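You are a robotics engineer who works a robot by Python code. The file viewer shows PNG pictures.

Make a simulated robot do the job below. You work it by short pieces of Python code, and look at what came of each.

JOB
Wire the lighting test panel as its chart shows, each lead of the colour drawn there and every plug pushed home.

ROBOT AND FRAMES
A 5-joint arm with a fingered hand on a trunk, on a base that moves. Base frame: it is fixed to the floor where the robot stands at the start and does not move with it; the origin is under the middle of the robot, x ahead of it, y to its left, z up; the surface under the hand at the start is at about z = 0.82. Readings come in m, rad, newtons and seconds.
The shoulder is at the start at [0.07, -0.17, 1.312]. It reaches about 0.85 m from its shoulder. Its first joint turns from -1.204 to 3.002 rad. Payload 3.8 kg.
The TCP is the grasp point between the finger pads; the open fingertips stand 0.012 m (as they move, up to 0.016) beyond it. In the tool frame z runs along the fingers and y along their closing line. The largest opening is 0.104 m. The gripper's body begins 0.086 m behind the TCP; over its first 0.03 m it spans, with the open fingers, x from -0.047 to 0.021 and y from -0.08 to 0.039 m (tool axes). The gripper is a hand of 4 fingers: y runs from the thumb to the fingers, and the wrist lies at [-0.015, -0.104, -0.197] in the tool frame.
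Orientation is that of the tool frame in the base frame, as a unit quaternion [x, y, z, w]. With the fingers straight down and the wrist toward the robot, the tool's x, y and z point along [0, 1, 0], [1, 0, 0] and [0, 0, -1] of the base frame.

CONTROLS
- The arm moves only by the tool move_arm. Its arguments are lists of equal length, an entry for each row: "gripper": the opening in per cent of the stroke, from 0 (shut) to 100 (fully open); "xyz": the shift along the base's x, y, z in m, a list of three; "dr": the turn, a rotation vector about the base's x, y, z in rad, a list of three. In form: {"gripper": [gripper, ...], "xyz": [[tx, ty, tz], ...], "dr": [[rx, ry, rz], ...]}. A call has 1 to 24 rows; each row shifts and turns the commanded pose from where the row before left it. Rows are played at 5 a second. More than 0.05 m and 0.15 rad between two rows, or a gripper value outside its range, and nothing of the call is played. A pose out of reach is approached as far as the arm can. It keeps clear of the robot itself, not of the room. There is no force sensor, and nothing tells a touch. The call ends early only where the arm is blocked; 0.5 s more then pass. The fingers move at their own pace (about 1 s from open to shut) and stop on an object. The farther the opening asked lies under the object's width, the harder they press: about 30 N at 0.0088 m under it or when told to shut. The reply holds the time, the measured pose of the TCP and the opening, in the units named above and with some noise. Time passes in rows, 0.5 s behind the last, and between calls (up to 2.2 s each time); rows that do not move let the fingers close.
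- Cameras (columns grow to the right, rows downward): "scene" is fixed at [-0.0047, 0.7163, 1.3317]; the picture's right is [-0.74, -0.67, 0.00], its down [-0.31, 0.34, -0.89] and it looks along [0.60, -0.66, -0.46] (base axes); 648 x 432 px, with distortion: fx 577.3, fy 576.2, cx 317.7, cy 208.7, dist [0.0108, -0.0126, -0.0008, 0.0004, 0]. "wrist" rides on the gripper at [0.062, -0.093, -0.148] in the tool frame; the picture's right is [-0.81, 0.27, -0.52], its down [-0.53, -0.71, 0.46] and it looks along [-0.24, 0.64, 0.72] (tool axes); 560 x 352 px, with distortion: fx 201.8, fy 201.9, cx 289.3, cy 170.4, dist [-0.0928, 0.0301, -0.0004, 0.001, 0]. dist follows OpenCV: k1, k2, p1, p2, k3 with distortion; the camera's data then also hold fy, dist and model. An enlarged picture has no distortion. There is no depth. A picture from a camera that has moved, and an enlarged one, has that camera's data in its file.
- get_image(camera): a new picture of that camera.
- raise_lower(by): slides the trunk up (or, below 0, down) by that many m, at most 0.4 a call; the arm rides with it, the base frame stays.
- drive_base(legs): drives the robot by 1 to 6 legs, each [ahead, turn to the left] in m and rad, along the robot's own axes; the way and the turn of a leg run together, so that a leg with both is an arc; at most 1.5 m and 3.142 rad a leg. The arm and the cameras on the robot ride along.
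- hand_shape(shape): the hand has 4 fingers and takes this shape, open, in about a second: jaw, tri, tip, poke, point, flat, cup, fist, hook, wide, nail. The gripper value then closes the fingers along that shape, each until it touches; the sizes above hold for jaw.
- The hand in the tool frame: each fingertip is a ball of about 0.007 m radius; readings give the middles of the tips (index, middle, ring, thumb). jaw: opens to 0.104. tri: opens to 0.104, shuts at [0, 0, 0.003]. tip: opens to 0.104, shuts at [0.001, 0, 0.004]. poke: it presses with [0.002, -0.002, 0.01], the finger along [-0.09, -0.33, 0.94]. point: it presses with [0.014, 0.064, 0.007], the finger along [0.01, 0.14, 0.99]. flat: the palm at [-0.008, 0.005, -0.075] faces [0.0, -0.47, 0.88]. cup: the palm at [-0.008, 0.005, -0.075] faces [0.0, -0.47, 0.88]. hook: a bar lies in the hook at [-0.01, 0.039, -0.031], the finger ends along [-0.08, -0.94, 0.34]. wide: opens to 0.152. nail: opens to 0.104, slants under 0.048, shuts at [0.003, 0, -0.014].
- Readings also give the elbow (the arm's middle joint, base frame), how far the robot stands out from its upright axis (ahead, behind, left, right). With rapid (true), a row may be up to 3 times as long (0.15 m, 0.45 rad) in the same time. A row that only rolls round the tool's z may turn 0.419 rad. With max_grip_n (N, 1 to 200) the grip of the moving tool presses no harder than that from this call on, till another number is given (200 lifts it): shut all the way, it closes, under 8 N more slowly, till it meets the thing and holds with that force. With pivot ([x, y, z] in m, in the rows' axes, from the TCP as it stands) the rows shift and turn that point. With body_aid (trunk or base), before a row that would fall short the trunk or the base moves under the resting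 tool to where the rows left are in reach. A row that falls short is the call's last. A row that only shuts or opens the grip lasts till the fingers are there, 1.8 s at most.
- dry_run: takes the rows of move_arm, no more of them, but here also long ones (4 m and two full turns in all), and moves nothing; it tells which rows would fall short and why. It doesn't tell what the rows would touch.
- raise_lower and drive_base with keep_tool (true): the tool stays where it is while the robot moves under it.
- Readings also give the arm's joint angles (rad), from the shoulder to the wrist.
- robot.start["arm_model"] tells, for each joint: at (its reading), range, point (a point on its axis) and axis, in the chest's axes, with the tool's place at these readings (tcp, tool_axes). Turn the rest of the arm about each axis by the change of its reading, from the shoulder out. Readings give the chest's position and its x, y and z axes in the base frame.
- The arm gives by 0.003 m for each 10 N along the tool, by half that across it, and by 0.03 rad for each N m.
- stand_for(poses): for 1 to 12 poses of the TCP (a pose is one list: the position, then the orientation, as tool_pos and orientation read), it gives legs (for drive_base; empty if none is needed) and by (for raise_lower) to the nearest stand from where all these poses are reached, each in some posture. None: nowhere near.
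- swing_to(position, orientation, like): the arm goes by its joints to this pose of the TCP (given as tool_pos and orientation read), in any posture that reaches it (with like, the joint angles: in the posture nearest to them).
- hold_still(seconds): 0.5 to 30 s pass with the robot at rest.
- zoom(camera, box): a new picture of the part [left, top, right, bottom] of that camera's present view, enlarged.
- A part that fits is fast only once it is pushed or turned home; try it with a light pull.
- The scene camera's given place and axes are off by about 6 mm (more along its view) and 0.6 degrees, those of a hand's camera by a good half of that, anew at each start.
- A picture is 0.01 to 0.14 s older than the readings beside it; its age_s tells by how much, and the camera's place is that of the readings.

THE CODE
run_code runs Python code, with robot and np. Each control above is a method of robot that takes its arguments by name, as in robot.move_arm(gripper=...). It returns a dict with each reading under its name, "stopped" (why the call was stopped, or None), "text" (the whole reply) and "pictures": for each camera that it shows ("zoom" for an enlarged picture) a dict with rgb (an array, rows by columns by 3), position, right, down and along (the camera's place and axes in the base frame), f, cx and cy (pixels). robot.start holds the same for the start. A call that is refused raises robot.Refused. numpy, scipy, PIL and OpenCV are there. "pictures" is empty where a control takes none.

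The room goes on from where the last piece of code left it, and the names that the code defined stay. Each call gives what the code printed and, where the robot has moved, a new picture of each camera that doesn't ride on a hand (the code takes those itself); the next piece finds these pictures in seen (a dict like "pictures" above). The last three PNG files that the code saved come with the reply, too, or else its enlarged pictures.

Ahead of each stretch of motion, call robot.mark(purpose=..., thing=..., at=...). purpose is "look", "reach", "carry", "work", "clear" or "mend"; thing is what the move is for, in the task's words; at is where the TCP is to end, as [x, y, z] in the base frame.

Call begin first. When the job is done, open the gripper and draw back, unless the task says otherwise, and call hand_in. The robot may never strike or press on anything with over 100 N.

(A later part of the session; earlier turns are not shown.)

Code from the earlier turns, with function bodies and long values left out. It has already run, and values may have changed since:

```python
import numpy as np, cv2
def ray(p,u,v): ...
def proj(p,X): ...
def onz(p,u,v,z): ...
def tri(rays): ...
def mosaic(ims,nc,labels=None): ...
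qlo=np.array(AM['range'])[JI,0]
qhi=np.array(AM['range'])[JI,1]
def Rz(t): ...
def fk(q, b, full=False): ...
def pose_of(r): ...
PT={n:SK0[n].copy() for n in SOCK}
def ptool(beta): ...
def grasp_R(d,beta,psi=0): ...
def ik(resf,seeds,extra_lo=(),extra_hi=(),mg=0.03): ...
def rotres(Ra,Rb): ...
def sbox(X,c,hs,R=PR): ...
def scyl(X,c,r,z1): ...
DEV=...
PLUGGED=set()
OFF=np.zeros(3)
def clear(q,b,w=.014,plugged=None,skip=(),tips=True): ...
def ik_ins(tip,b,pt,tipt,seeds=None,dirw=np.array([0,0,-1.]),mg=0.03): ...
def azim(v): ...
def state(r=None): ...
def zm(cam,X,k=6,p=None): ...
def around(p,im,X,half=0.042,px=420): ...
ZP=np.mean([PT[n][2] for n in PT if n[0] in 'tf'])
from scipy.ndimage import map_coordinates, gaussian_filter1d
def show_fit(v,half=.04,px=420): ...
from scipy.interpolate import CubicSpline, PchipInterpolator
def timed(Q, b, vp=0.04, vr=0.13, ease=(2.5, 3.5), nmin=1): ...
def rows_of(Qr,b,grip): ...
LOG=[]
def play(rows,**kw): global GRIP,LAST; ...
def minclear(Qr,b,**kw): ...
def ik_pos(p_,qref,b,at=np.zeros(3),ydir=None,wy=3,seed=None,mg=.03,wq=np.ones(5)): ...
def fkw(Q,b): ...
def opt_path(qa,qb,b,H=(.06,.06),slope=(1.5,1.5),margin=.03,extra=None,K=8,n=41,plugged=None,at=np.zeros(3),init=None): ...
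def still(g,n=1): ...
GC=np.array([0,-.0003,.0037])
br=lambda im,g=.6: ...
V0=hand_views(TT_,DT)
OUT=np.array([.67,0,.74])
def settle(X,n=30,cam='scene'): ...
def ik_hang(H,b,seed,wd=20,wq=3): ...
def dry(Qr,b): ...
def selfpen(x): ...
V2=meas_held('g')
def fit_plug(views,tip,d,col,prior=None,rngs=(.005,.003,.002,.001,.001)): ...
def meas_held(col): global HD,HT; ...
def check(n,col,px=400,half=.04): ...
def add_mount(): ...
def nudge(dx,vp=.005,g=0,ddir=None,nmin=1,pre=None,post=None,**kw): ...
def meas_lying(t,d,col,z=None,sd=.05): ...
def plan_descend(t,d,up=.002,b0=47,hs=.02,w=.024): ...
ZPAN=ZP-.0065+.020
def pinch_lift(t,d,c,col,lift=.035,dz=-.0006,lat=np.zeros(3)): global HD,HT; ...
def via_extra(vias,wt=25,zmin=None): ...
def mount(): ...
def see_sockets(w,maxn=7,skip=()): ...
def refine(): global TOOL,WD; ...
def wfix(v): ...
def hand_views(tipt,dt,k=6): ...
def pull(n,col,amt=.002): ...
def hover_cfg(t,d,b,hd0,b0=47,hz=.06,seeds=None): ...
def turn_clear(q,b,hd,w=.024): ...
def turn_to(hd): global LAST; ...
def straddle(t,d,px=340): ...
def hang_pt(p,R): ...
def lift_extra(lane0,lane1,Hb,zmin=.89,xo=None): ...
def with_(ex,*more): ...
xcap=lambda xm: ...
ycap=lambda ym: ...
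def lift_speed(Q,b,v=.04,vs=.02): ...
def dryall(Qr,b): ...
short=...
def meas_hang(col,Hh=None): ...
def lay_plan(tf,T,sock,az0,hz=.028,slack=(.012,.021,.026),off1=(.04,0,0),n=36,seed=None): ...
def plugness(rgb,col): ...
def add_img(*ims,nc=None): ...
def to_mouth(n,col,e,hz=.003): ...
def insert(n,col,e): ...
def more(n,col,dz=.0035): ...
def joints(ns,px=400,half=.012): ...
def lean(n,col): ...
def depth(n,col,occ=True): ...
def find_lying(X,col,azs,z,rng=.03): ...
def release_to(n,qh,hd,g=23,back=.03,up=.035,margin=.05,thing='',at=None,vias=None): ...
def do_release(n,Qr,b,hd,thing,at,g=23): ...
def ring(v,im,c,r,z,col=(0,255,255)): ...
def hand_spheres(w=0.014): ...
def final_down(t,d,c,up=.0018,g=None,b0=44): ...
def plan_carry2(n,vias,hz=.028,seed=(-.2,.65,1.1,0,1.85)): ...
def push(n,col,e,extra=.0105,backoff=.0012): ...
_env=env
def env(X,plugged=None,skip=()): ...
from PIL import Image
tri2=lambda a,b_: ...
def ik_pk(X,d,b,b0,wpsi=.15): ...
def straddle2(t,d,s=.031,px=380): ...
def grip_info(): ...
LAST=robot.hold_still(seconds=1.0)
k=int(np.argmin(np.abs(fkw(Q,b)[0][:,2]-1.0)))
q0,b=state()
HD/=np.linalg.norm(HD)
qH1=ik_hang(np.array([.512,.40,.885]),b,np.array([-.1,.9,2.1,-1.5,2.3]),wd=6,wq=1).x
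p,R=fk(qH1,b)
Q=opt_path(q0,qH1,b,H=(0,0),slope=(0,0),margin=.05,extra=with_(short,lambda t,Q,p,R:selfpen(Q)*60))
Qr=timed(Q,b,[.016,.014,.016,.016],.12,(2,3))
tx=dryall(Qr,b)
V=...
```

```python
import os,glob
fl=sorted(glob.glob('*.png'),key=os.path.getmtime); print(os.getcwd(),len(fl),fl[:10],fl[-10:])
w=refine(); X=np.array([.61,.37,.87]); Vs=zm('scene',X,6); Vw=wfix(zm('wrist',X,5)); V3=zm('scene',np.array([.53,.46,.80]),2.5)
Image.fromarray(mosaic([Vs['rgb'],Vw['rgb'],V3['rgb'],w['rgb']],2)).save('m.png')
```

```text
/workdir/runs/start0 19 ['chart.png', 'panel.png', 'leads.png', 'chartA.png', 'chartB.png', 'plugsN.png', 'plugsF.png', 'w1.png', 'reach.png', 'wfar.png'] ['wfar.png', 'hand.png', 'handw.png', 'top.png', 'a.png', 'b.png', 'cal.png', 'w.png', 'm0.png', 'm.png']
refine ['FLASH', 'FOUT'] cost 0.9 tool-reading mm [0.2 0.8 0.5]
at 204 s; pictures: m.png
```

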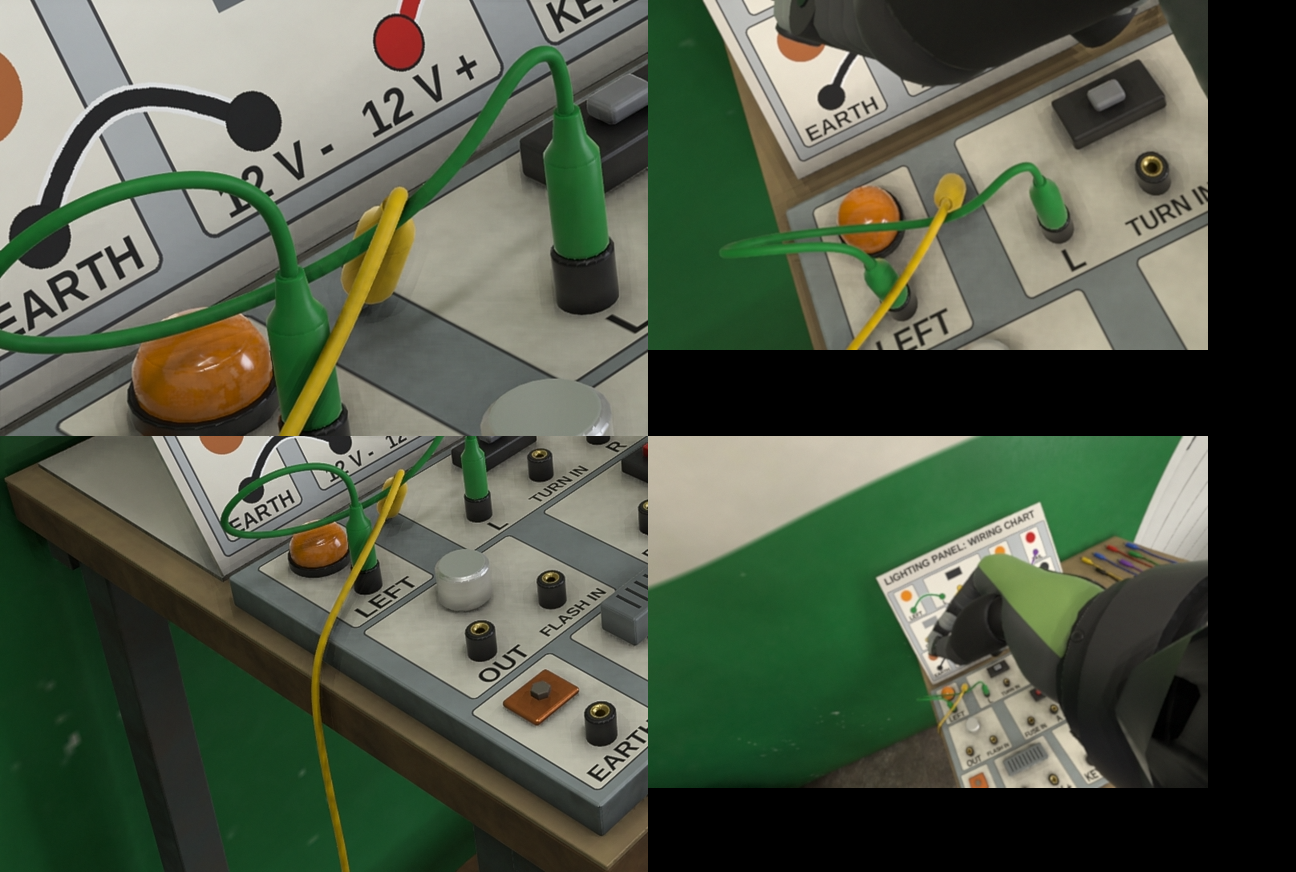

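```python
for i,r in enumerate(LOG):
    if r['width']<.02 and i%3==0: print(i,r['time_s'],list(r['pictures'].keys()),end='; ')
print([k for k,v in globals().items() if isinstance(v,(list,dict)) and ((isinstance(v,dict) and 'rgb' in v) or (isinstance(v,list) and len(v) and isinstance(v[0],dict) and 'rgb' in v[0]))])
print([(f,Image.open(f).size) for f in fl])
```

```text
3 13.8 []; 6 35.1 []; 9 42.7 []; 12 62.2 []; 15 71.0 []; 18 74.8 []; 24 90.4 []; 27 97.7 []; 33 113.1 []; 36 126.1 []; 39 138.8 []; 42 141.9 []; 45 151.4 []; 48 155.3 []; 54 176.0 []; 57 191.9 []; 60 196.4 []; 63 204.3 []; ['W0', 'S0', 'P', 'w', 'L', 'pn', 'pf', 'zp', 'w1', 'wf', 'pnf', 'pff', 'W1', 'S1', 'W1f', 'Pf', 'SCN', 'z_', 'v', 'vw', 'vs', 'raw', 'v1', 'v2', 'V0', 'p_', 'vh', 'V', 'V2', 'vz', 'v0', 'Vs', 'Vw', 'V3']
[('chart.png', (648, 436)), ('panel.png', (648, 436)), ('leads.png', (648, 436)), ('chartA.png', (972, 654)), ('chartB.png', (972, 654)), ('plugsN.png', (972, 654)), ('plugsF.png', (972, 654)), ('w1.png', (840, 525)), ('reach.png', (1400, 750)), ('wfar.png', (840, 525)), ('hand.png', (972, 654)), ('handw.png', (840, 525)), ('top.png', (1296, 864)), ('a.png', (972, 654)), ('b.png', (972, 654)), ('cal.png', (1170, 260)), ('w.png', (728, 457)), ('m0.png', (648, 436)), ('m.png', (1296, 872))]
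at 204 s; pictures: none, as the robot has not moved
```

```python
ims=[];lb=[]
for k in ['vw','vs','v1','v2','V0','p_','vh','V2','vz','v0']:
    x=globals()[k]
    for j,v in enumerate(x if isinstance(x,list) else [x]): ims.append(cv2.resize(v['rgb'],(324,216))); lb.append(k+str(j))
Image.fromarray(mosaic(ims,4,lb)).save('m.png')
```

```text
at 204 s; pictures: m.png
```

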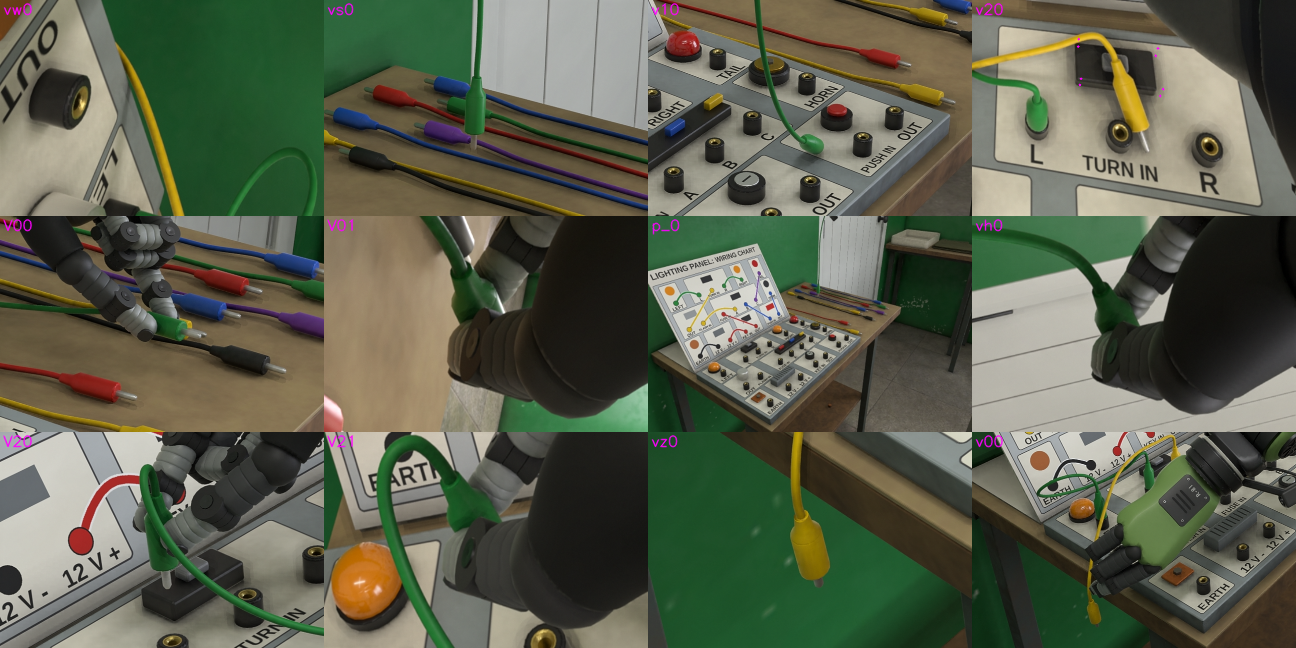

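```python
ims=[]
for v in (V0[0],V0[1],V2[0],V2[1]):
    a,dd=v['_pose']; ims.append(around(v,br(v['rgb'],.7),a-dd*.03,.035,450))
    if 'T' in v: 
        R,p=v['T']; ht=R.T@(a-p); hd=R.T@dd; c=ht-hd*((ht-GC)@hd); print(ht,hd,'out_GC %.1f s %.1f'%((c-GC)@OUT*1000,(ht-GC)@hd*1000))
Image.fromarray(mosaic(ims,2)).save('m.png')
```

```text
[-0.0251 -0.0026  0.0281] [-0.7488 -0.0339  0.6619] out_GC 1.6 s 35.0
[-0.0251 -0.0026  0.0281] [-0.7488 -0.0339  0.6619] out_GC 1.6 s 35.0
[-0.0267 -0.0005  0.0251] [-0.8296 -0.0158  0.5581] out_GC 2.8 s 34.1
[-0.0267 -0.0005  0.0251] [-0.8296 -0.0158  0.5581] out_GC 2.8 s 34.1
at 204 s; pictures: m.png
```

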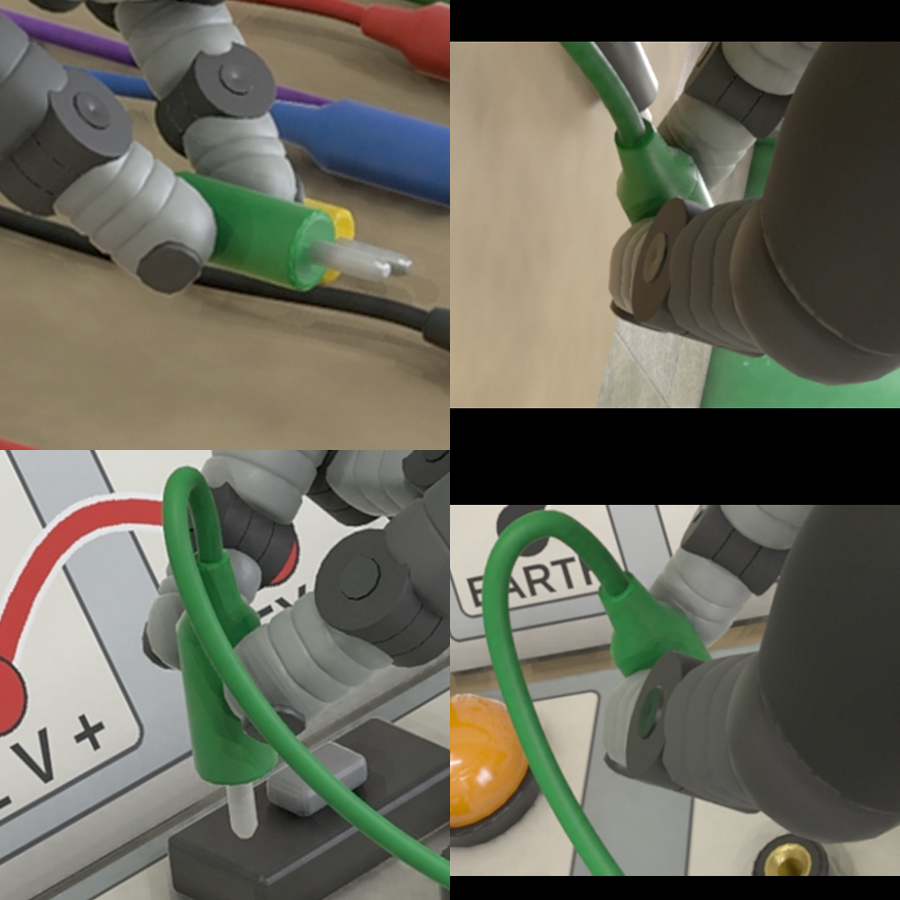

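```python
from scipy.ndimage import distance_transform_edt as edt
from scipy.interpolate import splprep,splev
Xc=np.array([.57,.42,.85]); Vs=zm('scene',Xc,3.2); Vw=wfix(zm('wrist',Xc,3.6))
def grid(v,step=50):
    im=cv2.resize(v['rgb'],None,fx=1.5,fy=1.5,interpolation=cv2.INTER_CUBIC)
    for x in range(0,v['rgb'].shape[1],step): cv2.line(im,(int(x*1.5),0),(int(x*1.5),8),(255,255,255)); cv2.putText(im,str(x),(int(x*1.5)+2,18),0,.35,(255,255,255))
    for y in range(0,v['rgb'].shape[0],step): cv2.line(im,(0,int(y*1.5)),(8,int(y*1.5)),(255,255,255)); cv2.putText(im,str(y),(10,int(y*1.5)+4),0,.35,(255,255,255))
    return im
Image.fromarray(mosaic([grid(Vs),grid(Vw)],2)).save('m.png')
```

```text
at 204 s; pictures: m.png
```

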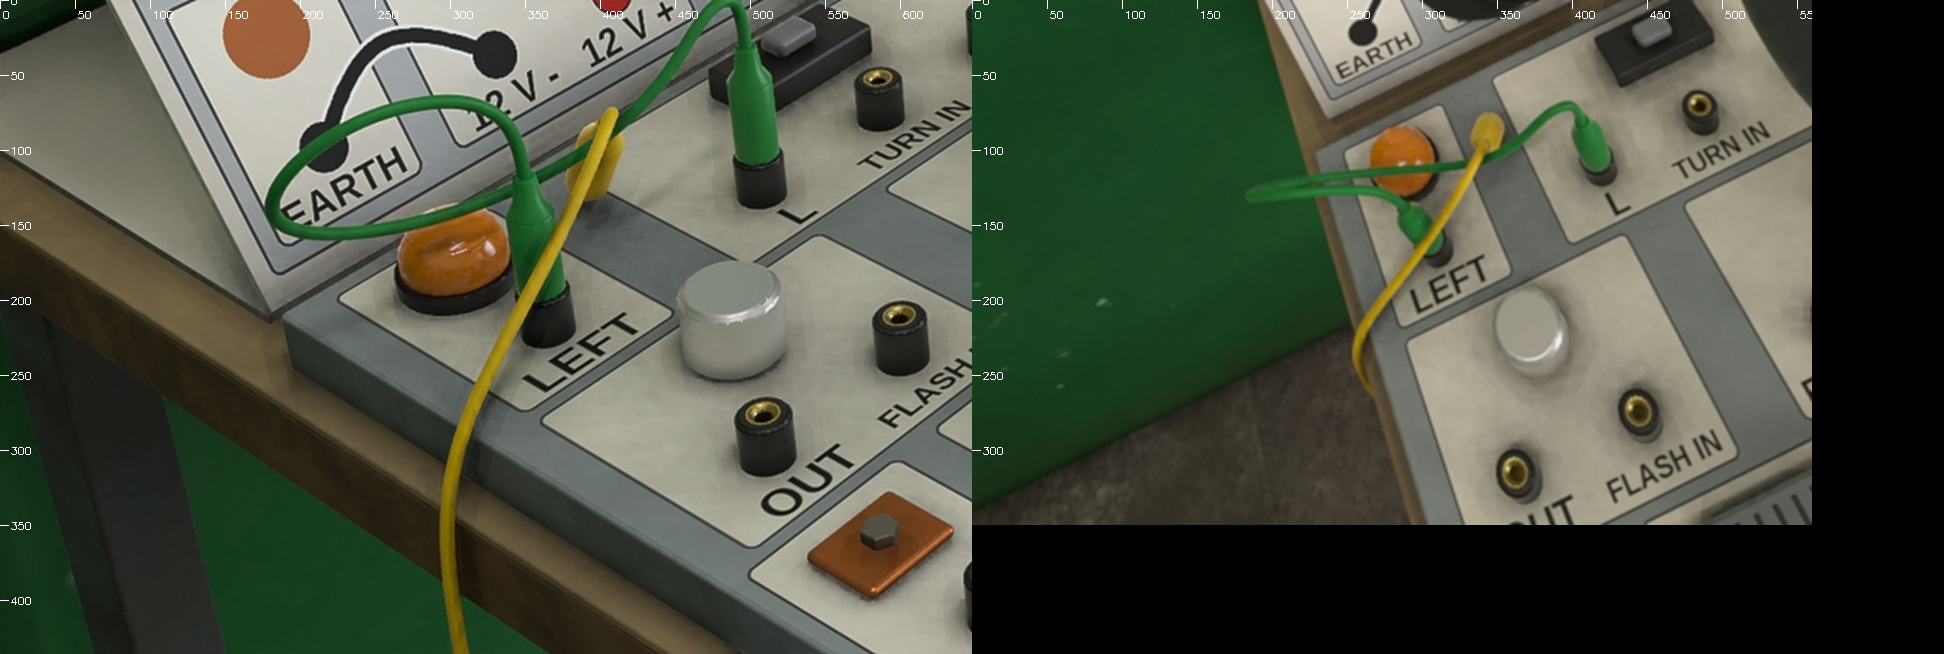

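```python
def dens(pts,n=300):
    pts=np.array(pts,float); s=np.r_[0,np.cumsum(np.linalg.norm(np.diff(pts,axis=0),axis=1))]; return CubicSpline(s,pts)(np.linspace(0,s[-1],n))
def snapc(v,P_,col,r=6):
    pl=plugness(v['rgb'],col); T=np.gradient(P_,axis=0); T/=np.linalg.norm(T,axis=1)[:,None]; N=np.c_[-T[:,1],T[:,0]]; o=np.linspace(-r,r,25); U=P_[:,None]+N[:,None]*o[None,:,None]
    w_=map_coordinates(pl,[U[...,1],U[...,0]],order=1)+1e-3; return P_+N*gaussian_filter1d((w_*o).sum(1)/w_.sum(1),6)[:,None]
cs=snapc(Vs,dens(np.array([(610,113),(585,185),(545,265),(505,342),(470,415),(452,480),(447,540),(452,600),(461,650)])/1.5),'y')
cw=snapc(Vw,dens((np.array([(1486,145),(1470,180),(1440,222),(1410,265),(1380,305),(1360,340),(1358,365),(1368,388)])-[972,0])/1.5),'y',4)
def match(Va,ca,Vb,cb,n=14):
    out=[]; Rb=[ray(Vb,*u) for u in cb]
    for u in ca[np.linspace(0,len(ca)-1,n).astype(int)]:
        ra=ray(Va,*u); T=[tri([ra,r]) for r in Rb]; j=int(np.argmin([x[1][0] for x in T])); out.append(np.r_[T[j][0],T[j][1][0]*1000,j])
    return np.array(out)
CY=match(Vw,cw,Vs,cs); print(CY)
gs=snapc(Vs,dens(np.array([(722,0),(690,35),(660,78),(625,118),(570,158),(500,192),(440,218),(370,232),(310,234),(278,218)])/1.5),'g')
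gw=snapc(Vw,dens((np.array([(1562,106),(1540,120),(1515,145),(1485,160),(1430,168),(1370,175),(1310,180),(1255,191)])-[972,0])/1.5),'g',4)
CG=match(Vw,gw,Vs,gs,10); print(CG)
for nm,u in dict(pan1=(285,313),pan2=(480,425),pan3=(875,650)).items(): print(nm,onz(Vs,u[0]/1.5,u[1]/1.5,ZPAN))
for nm,u in dict(tab1=(0,235),tab2=(440,503),tab3=(700,650)).items(): print(nm,onz(Vs,u[0]/1.5,u[1]/1.5,.8196))
for z in (.79,.795,.80): print(z,onz(Vs,440/1.5,580/1.5,z),onz(Vs,0,310/1.5,z))
Image.fromarray(seen['scene']['rgb'][:20,:20]).save('m.png')
```

```text
[[  0.695    0.3867   0.6355   0.054  284.    ]
 [  0.677    0.3949   0.6541   0.001  283.    ]
 [  0.66     0.4026   0.6742   0.0042 279.    ]
 [  0.5691   0.385    0.8793   0.0225  40.    ]
 [  0.5638   0.3918   0.8793   0.0157  51.    ]
 [  0.5595   0.3989   0.8774   0.0008  65.    ]
 [  0.5562   0.4065   0.8729   0.0171  83.    ]
 [  0.5543   0.4149   0.8655   0.0092 106.    ]
 [  0.5516   0.423    0.8604   0.0117 126.    ]
 [  0.5635   0.4414   0.8114   0.0009 213.    ]
 [  0.5455   0.4393   0.8493   0.0019 168.    ]
 [  0.5462   0.4498   0.8261   0.0104 215.    ]
 [  0.5157   0.4313   0.9024   0.001   93.    ]
 [  0.5402   0.4577   0.7897   0.0212 283.    ]]
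[[  0.5767   0.3291   0.9103   0.2445   0.    ]
 [  0.5757   0.3428   0.9037   0.0318  30.    ]
 [  0.5756   0.3569   0.893    0.0017  66.    ]
 [  0.5797   0.3725   0.8832   0.0021 105.    ]
 [  0.5859   0.3886   0.8764   0.0773 144.    ]
 [  0.5919   0.4052   0.8729   0.0298 182.    ]
 [  0.5956   0.421    0.8733   0.0385 217.    ]
 [  0.5974   0.4362   0.8772   0.0276 249.    ]
 [  0.5974   0.4504   0.8846   0.0036 279.    ]
 [  0.5915   0.4616   0.8986   1.1986 299.    ]]
pan1 [0.6291 0.4485 0.8396]
pan2 [0.5478 0.4375 0.8396]
pan3 [0.4074 0.418  0.8396]
tab1 [0.7525 0.4773 0.8196]
tab2 [0.5508 0.4509 0.8196]
tab3 [0.4563 0.4358 0.8196]
0.79 [0.5562 0.4524 0.79  ] [0.7587 0.481  0.79  ]
0.795 [0.551  0.4548 0.795 ] [0.7516 0.4831 0.795 ]
0.8 [0.5458 0.4572 0.8   ] [0.7446 0.4852 0.8   ]
at 204 s; pictures: m.png
```

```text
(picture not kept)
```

```python
TC=np.array([.5508,.4509]); ta=np.arctan(.138); tu=np.array([np.cos(ta),np.sin(ta)]); tv=np.array([-tu[1],tu[0]])
HDn=ptool(np.radians(45)); HTn=GC+HDn*.029
tip2=np.array([.54,.46,.602]); res=[]
rng=np.random.default_rng(0)
for (bx,by) in [(0,0),(-.1,.2),(0,.3),(-.1,.45),(0,.6),(-.2,.6)]:
  for hd in (0,.4,.8,1.2,1.6,2.0):
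    for z in (1.05,1.2):
        bb=np.array([bx,by,hd,z]); found=[]
        for k in range(5):
            o=ik_ins(tip2,bb,HDn,HTn,[qlo+(qhi-qlo)*rng.uniform(.1,.9,5)],mg=.05)
            if o.cost<.5 and selfpen(o.x)==0:
                p,R,pts=fk(o.x,bb,True); a=azim(R[:,2])
                if not any(abs(a-f)<3 for f in found): found.append(a); c=clear(o.x,bb,.024); res.append((bx,by,hd,z,round(a),c[0],c[1],o.x.round(2)))
for r in res:
    if r[5]>-.01: print(r)
print(len(res))
```

```text
(0, 0.6, 1.6, 1.2, 0, 0.0114, 'plate', array([-1.01,  0.58,  1.48, -1.33, -2.47]))
46
at 204 s; pictures: none, as the robot has not moved
```

```python
for r in res: print(r)
```

```text
(0, 0, 0.8, 1.05, 98, -0.0405, 'FLASH', array([ 0.46, -0.1 ,  1.22, -0.72,  0.92]))
(0, 0, 1.2, 1.05, 95, -0.0455, 'FLASH', array([ 0.19,  0.39,  1.54, -0.82,  1.49]))
(0, 0, 1.2, 1.2, 99, -0.0711, 'table', array([ 0.31,  0.29,  0.84, -0.21,  1.36]))
(0, 0, 1.6, 1.05, 122, -0.0644, 'table', array([-0.52,  1.17,  1.45, -0.13,  2.36]))
(0, 0, 1.6, 1.2, 110, -0.0611, 'table', array([-0.1 ,  0.68,  0.93, -0.04,  1.88]))
(0, 0, 2.0, 1.05, 160, -0.0681, 'table', array([-0.59,  1.11,  0.4 ,  1.15,  2.15]))
(-0.1, 0.2, 0.8, 1.05, 78, -0.0486, 'VM', array([ 0.2 ,  0.28,  1.56, -0.83,  1.36]))
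(-0.1, 0.2, 0.8, 1.2, 81, -0.0528, 'table', array([ 0.3 ,  0.21,  0.89, -0.24,  1.27]))
(-0.1, 0.2, 1.2, 1.05, 86, -0.0687, 'table', array([-0.36,  0.98,  1.68, -0.62,  2.25]))
(-0.1, 0.2, 1.2, 1.2, 90, -0.0649, 'table', array([-0.08,  0.61,  1.03, -0.12,  1.79]))
(-0.1, 0.2, 1.6, 1.05, 145, -0.0634, 'table', array([-0.65,  1.17,  0.62,  1.06,  2.12]))
(-0.1, 0.2, 1.6, 1.2, 115, -0.0636, 'table', array([-0.3 ,  0.81,  0.42,  0.67,  2.02]))
(-0.1, 0.2, 2.0, 1.05, 130, -0.0692, 'table', array([ 2.84,  2.23,  0.65, -1.65, -0.96]))
(-0.1, 0.2, 2.0, 1.2, 40, -0.0495, 'table', array([-0.76,  0.79,  1.13, -1.05, -2.78]))
(0, 0.3, 0.4, 1.2, 75, -0.0489, 'table', array([ 0.05, -0.11,  1.25, -0.34,  0.89]))
(0, 0.3, 0.8, 1.05, 81, -0.0462, 'VM', array([-0.25,  0.45,  2.01, -0.84,  1.57]))
(0, 0.3, 0.8, 1.2, 84, -0.0539, 'table', array([-0.17,  0.29,  1.43, -0.31,  1.38]))
(0, 0.3, 1.2, 1.05, 147, -0.0642, 'table', array([-0.79,  1.33,  1.4 ,  0.62,  2.  ]))
(0, 0.3, 1.2, 1.2, 110, -0.063, 'table', array([-0.51,  0.72,  1.28,  0.17,  1.8 ]))
(0, 0.3, 1.6, 1.05, 178, -0.0622, 'table', array([-0.96,  1.21,  0.81,  1.36,  1.73]))
(0, 0.3, 1.6, 1.05, 42, -0.0631, 'table', array([-1.1 ,  1.17,  2.16, -1.68, -2.64]))
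(0, 0.3, 1.6, 1.2, 139, -0.0662, 'table', array([-0.61,  0.78,  0.59,  0.99,  1.81]))
(0, 0.3, 1.6, 1.2, -10, -0.0271, 'panel', array([-0.2 ,  0.56,  1.24, -1.85, -2.8 ]))
(0, 0.3, 2.0, 1.05, 169, -0.0726, 'table', array([ 2.43,  2.33,  0.19, -1.92, -1.38]))
(0, 0.3, 2.0, 1.2, 27, -0.0401, 'table', array([-0.9 ,  0.64,  1.5 , -1.42, -2.58]))
(-0.1, 0.45, 0.4, 1.05, 59, -0.0575, 'plate', array([ 0.08,  0.24,  1.73, -0.86,  1.32]))
(-0.1, 0.45, 0.4, 1.2, 61, -0.057, 'plate', array([ 0.15,  0.17,  1.12, -0.31,  1.24]))
(-0.1, 0.45, 0.8, 1.05, 80, -0.0549, 'table', array([-0.51,  1.08,  1.74, -0.37,  2.22]))
(-0.1, 0.45, 0.8, 1.2, 74, -0.0566, 'table', array([-0.2 ,  0.59,  1.21, -0.13,  1.76]))
(-0.1, 0.45, 1.2, 1.05, 136, -0.06, 'table', array([-0.75,  1.21,  0.78,  1.11,  2.01]))
(-0.1, 0.45, 1.2, 1.2, 103, -0.065, 'table', array([-0.44,  0.81,  0.64,  0.69,  1.95]))
(0, 0.6, 0, 1.05, 46, -0.0329, 'table', array([-0.06,  0.03,  1.92, -0.89,  1.06]))
(0, 0.6, 0, 1.2, 46, -0.0329, 'table', array([-0.02,  0.02,  1.35, -0.36,  1.05]))
(0, 0.6, 0.4, 1.05, 60, -0.0591, 'plate', array([-0.48,  0.81,  2.01, -0.63,  1.93]))
(0, 0.6, 0.4, 1.2, 59, -0.0581, 'plate', array([-0.29,  0.45,  1.44, -0.22,  1.56]))
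(0, 0.6, 0.8, 1.05, 132, -0.0648, 'table', array([-0.88,  1.33,  1.18,  0.96,  1.88]))
(0, 0.6, 0.8, 1.2, 93, -0.0665, 'table', array([-0.6 ,  0.8 ,  1.09,  0.48,  1.83]))
(0, 0.6, 1.2, 1.05, 152, -0.06, 'table', array([-0.99,  1.11,  0.63,  1.53,  1.66]))
(0, 0.6, 1.2, 1.2, 110, -0.0625, 'table', array([-0.5 ,  0.71,  0.16,  1.28,  1.79]))
(0, 0.6, 1.6, 1.2, 0, 0.0114, 'plate', array([-1.01,  0.58,  1.48, -1.33, -2.47]))
(-0.2, 0.6, 0, 1.05, 46, -0.0329, 'table', array([ 0.56,  0.02,  1.07, -0.65,  1.04]))
(-0.2, 0.6, 0.4, 1.05, 42, -0.0329, 'table', array([ 0.23,  0.5 ,  1.4 , -0.78,  1.63]))
(-0.2, 0.6, 0.4, 1.2, 47, -0.0329, 'table', array([ 0.43,  0.37,  0.56, -0.1 ,  1.44]))
(-0.2, 0.6, 0.8, 1.05, 74, -0.0582, 'table', array([-0.52,  1.2 ,  1.2 ,  0.08,  2.41]))
(-0.2, 0.6, 0.8, 1.2, 56, -0.0514, 'plate', array([-0.01,  0.72,  0.67,  0.07,  1.96]))
(-0.2, 0.6, 1.2, 1.05, 94, -0.0715, 'table', array([-0.46,  1.05,  0.08,  1.14,  2.27]))
at 204 s; pictures: none, as the robot has not moved
```

```python
for r in LOG:
    ft=np.array(r['fingertips'])*1000
    if r['time_s'] in (11.0,12.1,13.8,29.9,69.6,90.4,92.0,96.0,113.1,114.7,126.1,151.4,154.0,155.3,159.5,171.9,174.1,176.0,180.5,191.9,193.2,195.6,196.4,199.6,200.9,204.3) or (r['width']>.02 and r['time_s']<115): print(r['time_s'],'w %.1f'%(r['width']*1000),ft[0].round(0),ft[3].round(0),ft[1].round(0),ft[2].round(0))
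X=np.array([.595,.365,.865]); Vs=zm('scene',X,6); Vw=wfix(zm('wrist',X,6))
Image.fromarray(mosaic([around(v,br(v['rgb'],.7),X,.04,600) for v in (Vs,Vw)],2)).save('m.png')
```

```text
9.7 w 26.0 [-0. 19.  4.] [  0. -20.   4.] [ -9.  -3. -47.] [-25.  -8. -55.]
11.2 w 24.6 [-0. 18.  4.] [ -1. -19.   3.] [ -9.  -3. -47.] [-25.  -8. -55.]
12.1 w 3.2 [ 0. 12.  6.] [  0. -12.   3.] [ -9.  -3. -47.] [-25.  -8. -55.]
13.8 w 2.0 [ 1. 12.  5.] [ -0. -11.   3.] [ -8.  -3. -58.] [-25.  -5. -65.]
29.9 w 1.9 [ 1. 10.  5.] [  1. -11.   3.] [ -8.  -3. -58.] [-25.  -4. -65.]
69.6 w 2.4 [ 1. 10.  5.] [  1. -11.   4.] [ -8.  -3. -58.] [-25.  -4. -65.]
81.5 w 24.3 [ 0. 20.  4.] [ -1. -20.   3.] [ -9.  -4. -47.] [-25.  -7. -56.]
85.5 w 23.6 [ 1. 20.  5.] [ -1. -20.   3.] [ -9.  -3. -47.] [-25.  -7. -56.]
89.5 w 24.2 [ 0. 21.  4.] [ -1. -20.   2.] [ -9.  -3. -47.] [-25.  -7. -56.]
90.4 w 5.2 [-0. 13.  6.] [ -1. -14.   3.] [ -9.  -3. -47.] [-25.  -7. -56.]
92.0 w 4.7 [ 1. 10.  4.] [ -1. -12.   3.] [ -9.  -2. -58.] [-25.  -4. -66.]
96.0 w 4.0 [ 1. 10.  4.] [ -0. -12.   3.] [ -8.  -2. -60.] [-26.  -4. -66.]
101.3 w 23.0 [ 0. 17.  4.] [  0. -19.   3.] [ -9.  -4. -48.] [-24.  -7. -56.]
107.9 w 20.6 [ 0. 19.  5.] [  1. -20.   3.] [ -9.  -4. -48.] [-24.  -7. -56.]
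112.3 w 20.6 [ 0. 19.  5.] [  1. -20.   3.] [ -9.  -4. -48.] [-24.  -7. -56.]
113.1 w 0.1 [ 1. 11.  7.] [  0. -13.   4.] [ -9.  -4. -48.] [-24.  -7. -56.]
114.7 w 2.9 [1. 9. 5.] [  1. -13.   3.] [ -9.  -2. -60.] [-25.  -6. -65.]
126.1 w 4.4 [1. 9. 4.] [  1. -12.   3.] [ -9.  -2. -60.] [-25.  -4. -66.]
151.4 w 15.0 [ 1. 14.  4.] [  0. -18.   3.] [ -9.  -3. -47.] [-25.  -7. -56.]
154.0 w 7.3 [ 2. 11.  4.] [  0. -10.   2.] [ -8.  -3. -52.] [-25.  -7. -61.]
155.3 w 7.1 [ 2. 11.  4.] [  0. -10.   2.] [ -8.  -2. -59.] [-25.  -4. -66.]
159.5 w 0.0 [2. 5. 4.] [-1. -3.  2.] [ -9.  -3. -52.] [-25.  -7. -61.]
171.9 w 24.6 [ 0. 20.  4.] [ -1. -20.   3.] [ -8.  -4. -47.] [-25.  -7. -55.]
174.1 w 8.6 [1. 8. 2.] [ -0. -13.   2.] [ -8.  -3. -56.] [-26.  -6. -64.]
176.0 w 7.9 [3. 8. 4.] [ -0. -13.   2.] [ -8.  -1. -59.] [-25.  -5. -65.]
180.5 w 0.0 [2. 4. 4.] [-2. -7.  4.] [ -9.  -4. -49.] [-25.  -7. -58.]
191.9 w 19.4 [ 0. 17.  3.] [  1. -20.   4.] [ -9.  -4. -47.] [-25.  -7. -56.]
193.2 w 12.9 [ 0. 15.  3.] [ -0. -10.   2.] [ -9.  -3. -51.] [-25.  -7. -60.]
195.6 w 8.7 [ 1. 12.  4.] [ -0. -12.   2.] [ -8.  -3. -54.] [-25.  -6. -61.]
196.4 w 9.2 [ 1. 12.  4.] [  1. -12.   3.] [ -9.  -3. -55.] [-24.  -5. -63.]
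199.6 w 10.2 [ 1. 12.  4.] [  1. -12.   3.] [ -9.  -3. -57.] [-25.  -5. -65.]
200.9 w 8.7 [ 1. 12.  4.] [  1. -12.   3.] [ -8.  -2. -59.] [-24.  -4. -65.]
204.3 w 0.2 [2. 4. 4.] [-2. -4.  2.] [ -9.  -2. -58.] [-25.  -5. -64.]
at 204 s; pictures: m.png
```

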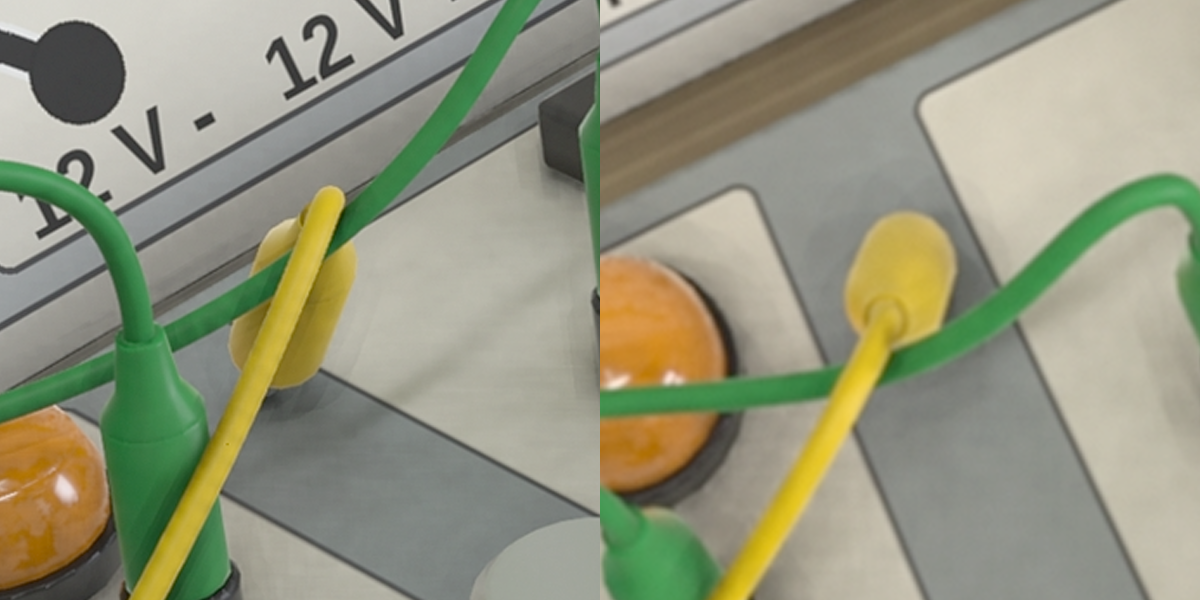

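```python
def unar(v,X,half,px,u):
    c=proj(v,X); r=half*v['f']/((X-v['position'])@v['along']); return c+(np.array(u,float)-px/2)*r/(px/2)
tail=tri([ray(Vs,*unar(Vs,X,.04,600,(312,217))),ray(Vw,*unar(Vw,X,.04,600,(283,320)))]); print(tail)
tip=onz(Vs,*unar(Vs,X,.04,600,(272,392)),ZPAN+.001); print(tip,np.linalg.norm(tip-tail[0]))
d=tip-tail[0]; d/=np.linalg.norm(d); t=tail[0]+d*.052
V=[Vs,Vw]; Vw['ss']=.0004; Vw['wt']=.7
t,d,info=fit_plug(V,t,d,'y',lambda t,d:np.array([(t[2]-ZPAN-.0005)/.001]),rngs=(.002,.0015,.001,.001)); print(t,d,azim(d),np.degrees(np.arcsin(d[2])),info,'tail',t-d*.052,'grip',t-d*.028)
Image.fromarray(mosaic([show_fit(v,.035,500) for v in V],2)).save('m.png')
```

```text
(array([0.5854, 0.3666, 0.8835]), [np.float64(0.0004479949188729001), np.float64(0.0004479949188729197)])
[0.6108 0.3622 0.8406] 0.050093364196652904
[0.6132 0.3624 0.8402] [ 0.5469 -0.0637 -0.8348] -6.643393367895409 -56.59373866005123 [(91, 0.12, [0.0, -0.0]), (117, 0.07, [-0.1, 0.0])] tail [0.5848 0.3657 0.8836] grip [0.5979 0.3642 0.8636]
at 204 s; pictures: m.png
```

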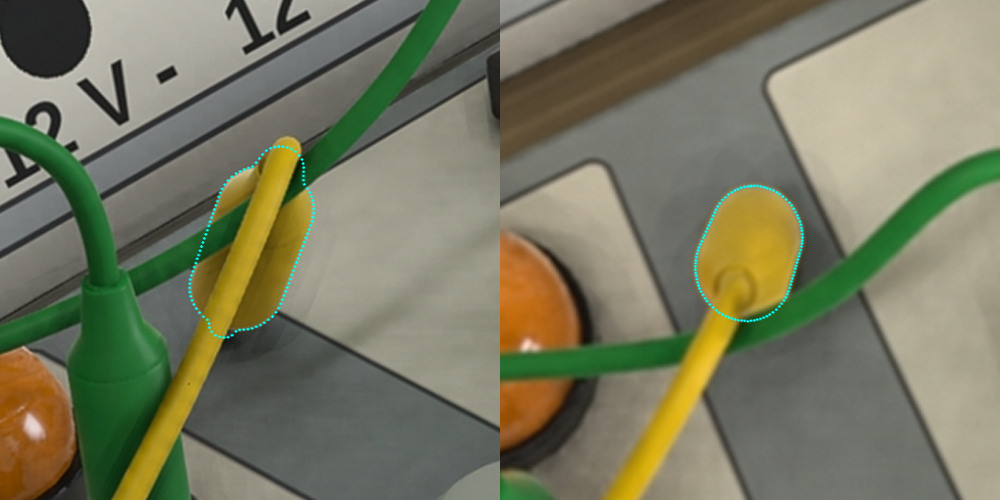

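```python
Y1=(t.copy(),d.copy())
gpts=np.r_[[[.577,.324,.894],[.577,.325,.905]],CG[:-1,:3],[[.590,.460,.897],[.582,.443,.912],[.572,.416,.912],[.568,.405,.90],[.568,.404,.894]]]
ypts=np.array([t-d*.052,[.579,.370,.888],[.569,.385,.881],[.5595,.399,.876],[.554,.415,.866],[.5455,.439,.849]])
CORDS=dict(gcord=dens(gpts,60),ycord=dens(ypts,25))
def cclear(q,b,w=.02,cords=None):
    p,R=fk(q,b); S,_=hand_spheres(w); X=S[:,:3]@R.T+p; out=[]
    for n,C in (cords or CORDS).items():
        D=np.linalg.norm(X[:,None]-C[None],axis=2).min(1)-S[:,3]-.002; i=D.argmin(); out.append((round(float(D[i]),4),n,S[i,:3].round(3).tolist()))
    return min(out)
q0,b=state()
for z in (1.405,1.34):
  for b0 in (42,50):
    for psi in (-20,0,20,40):
        R_=grasp_R(d,np.radians(b0),np.radians(psi)); X=t-d*.028; best=None
        def f(x):
            p,R=fk(x[:5],(0,0,x[5],z)); return np.r_[(p+R@GC-X)*1000,rotres(R,R_)*100,selfpen(x[:5])*100,(x[5]-1.2)*.1]
        o=ik(f,[np.r_[qlo+(qhi-qlo)*rng.uniform(.2,.8,5),hd] for hd in (.3,.6,1,1.2,1.5,1.8)],[-.5],[2.2],mg=.05); bb=np.array([0,0,o.x[5],z])
        print(z,b0,psi,'cost %.1f'%o.cost,o.x.round(2),'yaz %.0f'%azim(R_[:,1]),clear(o.x[:5],bb,.02),cclear(o.x[:5],bb))
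```

```text
1.405 42 -20 cost 276.3 [-0.91  0.96  0.51  0.74  1.39  2.17] yaz 100 (0.0028, 'LEFT', [0.005, 0.028, -0.032]) (-0.0056, 'gcord', [0.003, 0.024, -0.011])
1.405 42 0 cost 10.3 [-0.74  0.95  0.43  0.77  1.5   2.08] yaz 83 (0.0018, 'lampL', [0.002, 0.02, -0.003]) (0.0029, 'gcord', [0.003, 0.024, -0.011])
1.405 42 20 cost 0.0 [-0.57  1.01  0.95  0.28  1.47  1.73] yaz 66 (-0.0037, 'L', [0.0, -0.03, -0.041]) (0.0001, 'gcord', [0.0, -0.032, -0.049])
1.405 42 40 cost 0.0 [-0.23  0.78  1.12 -0.01  1.21  1.46] yaz 48 (-0.0146, 'L', [0.0, -0.03, -0.041]) (-0.0119, 'gcord', [0.0, -0.03, -0.041])
1.405 50 -20 cost 564.8 [-0.88  0.96  0.5   0.78  1.45  2.15] yaz 100 (0.0005, 'L', [0.0, -0.026, -0.017]) (-0.0068, 'gcord', [0.002, 0.02, -0.003])
1.405 50 0 cost 106.5 [-0.71  0.95  0.42  0.81  1.54  2.05] yaz 83 (0.0017, 'L', [0.0, -0.028, -0.025]) (0.0025, 'gcord', [0.002, 0.02, -0.003])
1.405 50 20 cost 0.0 [-0.53  0.96  0.67  0.6   1.55  1.81] yaz 66 (0.0002, 'L', [0.0, -0.029, -0.033]) (0.0055, 'gcord', [0.0, -0.029, -0.033])
1.405 50 40 cost 0.0 [-0.26  0.81  0.98  0.23  1.35  1.5 ] yaz 48 (-0.012, 'L', [0.0, -0.03, -0.041]) (-0.0059, 'gcord', [0.0, -0.03, -0.041])
1.34 42 -20 cost 25.1 [-1.05  1.14  0.58  0.9   1.55  2.1 ] yaz 100 (0.0029, 'lampL', [0.002, 0.02, -0.003]) (-0.0056, 'gcord', [0.003, 0.024, -0.011])
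1.34 42 0 cost 0.0 [-0.89  1.31  1.01  0.49  1.65  1.77] yaz 83 (-0.0001, 'lampL', [0.002, 0.02, -0.003]) (0.0036, 'gcord', [0.003, 0.024, -0.011])
1.34 42 20 cost 0.0 [-0.66  1.21  1.26  0.11  1.6   1.6 ] yaz 66 (-0.0037, 'L', [0.0, -0.03, -0.041]) (0.0001, 'gcord', [0.0, -0.032, -0.049])
1.34 42 40 cost 0.0 [-0.34  0.93  1.4  -0.19  1.36  1.42] yaz 48 (-0.0146, 'L', [0.0, -0.03, -0.041]) (-0.0119, 'gcord', [0.0, -0.03, -0.041])
1.34 50 -20 cost 152.3 [-1.02  1.14  0.56  0.94  1.6   2.08] yaz 100 (0.006, 'lampL', [0.002, 0.02, -0.003]) (-0.0055, 'gcord', [0.003, 0.024, -0.011])
1.34 50 0 cost 0.0 [-0.84  1.15  0.64  0.85  1.69  1.92] yaz 83 (-0.0002, 'lampL', [0.002, 0.02, -0.003]) (0.0056, 'gcord', [0.003, 0.024, -0.011])
1.34 50 20 cost 0.0 [-0.64  1.18  1.11  0.35  1.67  1.63] yaz 66 (0.0002, 'L', [0.0, -0.029, -0.033]) (0.0055, 'gcord', [0.0, -0.029, -0.033])
1.34 50 40 cost 0.0 [-0.36  0.95  1.29  0.03  1.48  1.44] yaz 48 (-0.012, 'L', [0.0, -0.03, -0.041]) (-0.0059, 'gcord', [0.0, -0.03, -0.041])
at 204 s; pictures: none, as the robot has not moved
```

```python
_env0=env
def env(X,plugged=None,skip=()):
    D=_env(X,plugged,skip); pl=PLUGGED if plugged is None else plugged
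    if 'table' not in skip: D['table']=sbox(X,np.array([.647,.052,ZP-.0065-.015]),np.array([.266,.4095,.015]),Rz(np.radians(7)))
    for n in pl:
        if n not in skip: D[n]=np.minimum(scyl(X,PT[n],.0072,PT[n][2]+.026),scyl(X,PT[n],.0035,PT[n][2]+.040))
    for n in ('lampL','lampR','lampT'):
        if n not in skip:
            c=np.array([*DEV[n][:2],0])+OFF*[1,1,0]; D[n]=np.minimum(scyl(X,c,.018,ZPAN+.007),np.linalg.norm(X-c-[0,0,ZPAN+.009],axis=1)-.0165)
    return D
t,d=Y1; X=t-d*.029
for z in (1.38,1.36,1.34):
  for b0,psi in ((44,5),(46,8),(46,14),(50,10)):
        R_=grasp_R(d,np.radians(b0),np.radians(psi))
        def f(x):
            p,R=fk(x[:5],(0,0,x[5],z)); return np.r_[(p+R@GC-X)*1000,rotres(R,R_)*100,selfpen(x[:5])*100]
        o=ik(f,[np.array([-.7,1.15,.9,.55,1.67,1.75])],[-.5],[2.2],mg=.05); bb=np.array([0,0,o.x[5],z]); q=o.x[:5]
        qa=ik_pos(fk(q,bb)[0]+[.006,0,.025],q,bb,ydir=R_[:,1],wy=8)
        print(z,b0,psi,'cost %.1f'%o.cost,o.x.round(2),clear(q,bb,.02)[:2],cclear(q,bb)[:2],'| 25 mm up',clear(qa,bb,.02)[:2],cclear(qa,bb)[:2])
```

```text
1.38 44 5 cost 0.0 [-0.78  1.1   0.77  0.6   1.59  1.89] (0.0075, 'L') (0.0059, 'gcord') | 25 mm up (0.0194, 'L') (0.0144, 'ycord')
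1.38 46 8 cost 0.0 [-0.74  1.09  0.77  0.6   1.6   1.86] (0.0066, 'L') (0.0072, 'gcord') | 25 mm up (0.0185, 'L') (0.0137, 'ycord')
1.38 46 14 cost 0.0 [-0.68  1.09  0.91  0.45  1.59  1.77] (0.004, 'L') (0.0061, 'gcord') | 25 mm up (0.0164, 'L') (0.0123, 'ycord')
1.38 50 10 cost 0.0 [-0.69  1.04  0.61  0.75  1.63  1.9 ] (0.0066, 'L') (0.0083, 'gcord') | 25 mm up (0.0182, 'L') (0.0133, 'ycord')
1.36 44 5 cost 0.0 [-0.82  1.2   0.93  0.51  1.63  1.8 ] (0.0075, 'L') (0.0059, 'gcord') | 25 mm up (0.0195, 'L') (0.0144, 'ycord')
1.36 46 8 cost 0.0 [-0.78  1.18  0.93  0.51  1.64  1.78] (0.0066, 'L') (0.0072, 'gcord') | 25 mm up (0.0186, 'L') (0.0137, 'ycord')
1.36 46 14 cost 0.0 [-0.71  1.17  1.03  0.38  1.63  1.71] (0.004, 'L') (0.0061, 'gcord') | 25 mm up (0.0165, 'L') (0.0123, 'ycord')
1.36 50 10 cost 0.0 [-0.73  1.14  0.83  0.62  1.67  1.8 ] (0.0066, 'L') (0.0083, 'gcord') | 25 mm up (0.0183, 'L') (0.0133, 'ycord')
1.34 44 5 cost 0.0 [-0.84  1.29  1.04  0.45  1.67  1.73] (0.0075, 'L') (0.0059, 'gcord') | 25 mm up (0.0196, 'L') (0.0143, 'ycord')
1.34 46 8 cost 0.0 [-0.8   1.27  1.04  0.45  1.68  1.72] (0.0066, 'L') (0.0072, 'gcord') | 25 mm up (0.0187, 'L') (0.0137, 'ycord')
1.34 46 14 cost 0.0 [-0.73  1.24  1.13  0.33  1.67  1.66] (0.004, 'L') (0.0061, 'gcord') | 25 mm up (0.0165, 'L') (0.0122, 'ycord')
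1.34 50 10 cost 0.0 [-0.76  1.22  0.96  0.55  1.7   1.73] (0.0066, 'L') (0.0083, 'gcord') | 25 mm up (0.0184, 'L') (0.0133, 'ycord')
at 204 s; pictures: none, as the robot has not moved
```

```python
R_=grasp_R(d,np.radians(45),np.radians(7)); z=1.36
def f(x):
    p,R=fk(x[:5],(0,0,x[5],z)); return np.r_[(p+R@GC-X)*1000,rotres(R,R_)*100]
o=ik(f,[np.array([-.7,1.15,.9,.55,1.67,1.75])],[-.5],[2.2],mg=.05); bb=np.array([0,0,o.x[5],z]); qg=o.x[:5]; print(o.x)
HD=ptool(np.radians(45)); HT=GC+HD*.029
def ik_dir(Pw,dw,b,seed,wd=30,wq=1):
    def f(x):
        p,R=fk(x,b); return np.r_[(p+R@GC-Pw)*1000,(R@HD-dw)*wd,(x-seed)*wq,selfpen(x)*100]
    return ik(f,[np.array(seed,float)],mg=.06).x
sd=qg
for Pw,dw in (([.595,.36,.925],[.3,-.3,-.9]),([.57,.31,.935],[.1,-.75,-.65]),([.555,.25,.925],[0,-.95,-.3]),([.555,.21,.93],[0,-.98,-.1]),([.555,.22,.99],[0,-.95,.2]),([.55,.27,1.07],[0,-.9,.3]),([.53,.32,1.17],[0,-.8,-.3])):
    dw=np.array(dw)/np.linalg.norm(dw); sd=ik_dir(np.array(Pw),dw,bb,sd,wd=10); p,R=fk(sd,bb); print(Pw,sd.round(2),(R@HD).round(2),R[:,1].round(2),clear(sd,bb)[:2])
```

```text
[-0.7908  1.1911  0.9379  0.4974  1.6355  1.7855]
[0.595, 0.36, 0.925] [-1.01  1.42  0.89  0.74  2.13] [ 0.3  -0.29 -0.91] [ 0.29  0.93 -0.21] (0.0334, 'L')
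[0.57, 0.31, 0.935] [-1.09  1.39  0.84  0.96  2.43] [-0.04 -0.46 -0.89] [ 0.37  0.82 -0.44] (0.0273, 'L')
[0.555, 0.25, 0.925] [-1.09  1.25  0.8   1.09  2.52] [-0.27 -0.47 -0.84] [ 0.41  0.73 -0.55] (0.0521, 'L')
[0.555, 0.21, 0.93] [-1.09  1.18  0.72  1.21  2.55] [-0.38 -0.46 -0.8 ] [ 0.41  0.7  -0.59] (0.0583, 'R')
[0.555, 0.22, 0.99] [-1.09  1.23  0.61  1.48  2.87] [-0.62 -0.49 -0.61] [ 0.31  0.57 -0.76] (0.0675, 'chart')
[0.55, 0.27, 1.07] [-1.09  1.4   0.52  1.73  2.94] [-0.58 -0.61 -0.55] [ 0.14  0.59 -0.8 ] (0.0751, 'chart')
[0.53, 0.32, 1.17] [-0.99  1.58  0.42  1.95  2.78] [-0.37 -0.62 -0.69] [-0.08  0.76 -0.64] (0.1102, 'chart')
at 204 s; pictures: none, as the robot has not moved
```

```python
for Pw,dw,sd in (([.595,.36,.925],[.3,0,-.95],[-.5,1.1,1.2,-.1,1.7]),([.575,.32,.94],[0,-.5,-.85],[-.2,1,1.4,-.9,1.9]),([.56,.27,.93],[-.1,-.9,-.3],[.2,.9,1.2,-1.6,1.9]),([.555,.22,.92],[-.1,-.98,-.1],[.3,.8,1,-1.8,1.8]),([.555,.22,.99],[0,-.95,.1],[.3,.8,1,-1.8,1.8]),([.55,.27,1.07],[0,-.9,0],[.2,.9,1.4,-1.8,2.0]),([.53,.32,1.17],[0,-.8,-.3],[0,1.2,1.8,-1.7,2.4])):
    dw=np.array(dw)/np.linalg.norm(dw); sd=ik_dir(np.array(Pw),dw,bb,np.array(sd),wd=6,wq=2); p,R=fk(sd,bb); print(Pw,sd.round(2),(R@HD).round(2),R[:,1].round(2),clear(sd,bb)[:2])
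```

```text
[0.595, 0.36, 0.925] [-0.84  1.29  0.78  0.88  1.84] [ 0.35 -0.05 -0.94] [0.16 0.99 0.  ] (0.0313, 'L')
[0.575, 0.32, 0.94] [-0.47  0.98  1.69 -1.95  2.57] [ 0.11 -0.58 -0.8 ] [ 0.71 -0.52  0.47] (0.0321, 'L')
[0.56, 0.27, 0.93] [-0.59  1.    1.77 -1.95  1.94] [ 0.24 -0.91 -0.33] [0.87 0.05 0.49] (0.0564, 'L')
[0.555, 0.22, 0.92] [ 0.37  0.85  0.31 -1.95  0.92] [-0.42 -0.81  0.41] [ 0.87 -0.48 -0.06] (0.0137, 'LEFT')
[0.555, 0.22, 0.99] [ 0.57  0.96  0.09 -1.95  0.24] [-0.07 -0.84  0.54] [ 0.69 -0.43 -0.58] (0.0814, 'L')
[0.55, 0.27, 1.07] [-1.09  1.46  2.17 -1.95  0.12] [0.64 0.49 0.6 ] [ 0.32  0.54 -0.78] (0.1409, 'L')
[0.53, 0.32, 1.17] [-0.97  1.57  2.14 -1.95 -0.37] [0.43 0.76 0.49] [ 0.39  0.33 -0.86] (0.1734, 'L')
at 204 s; pictures: none, as the robot has not moved
```

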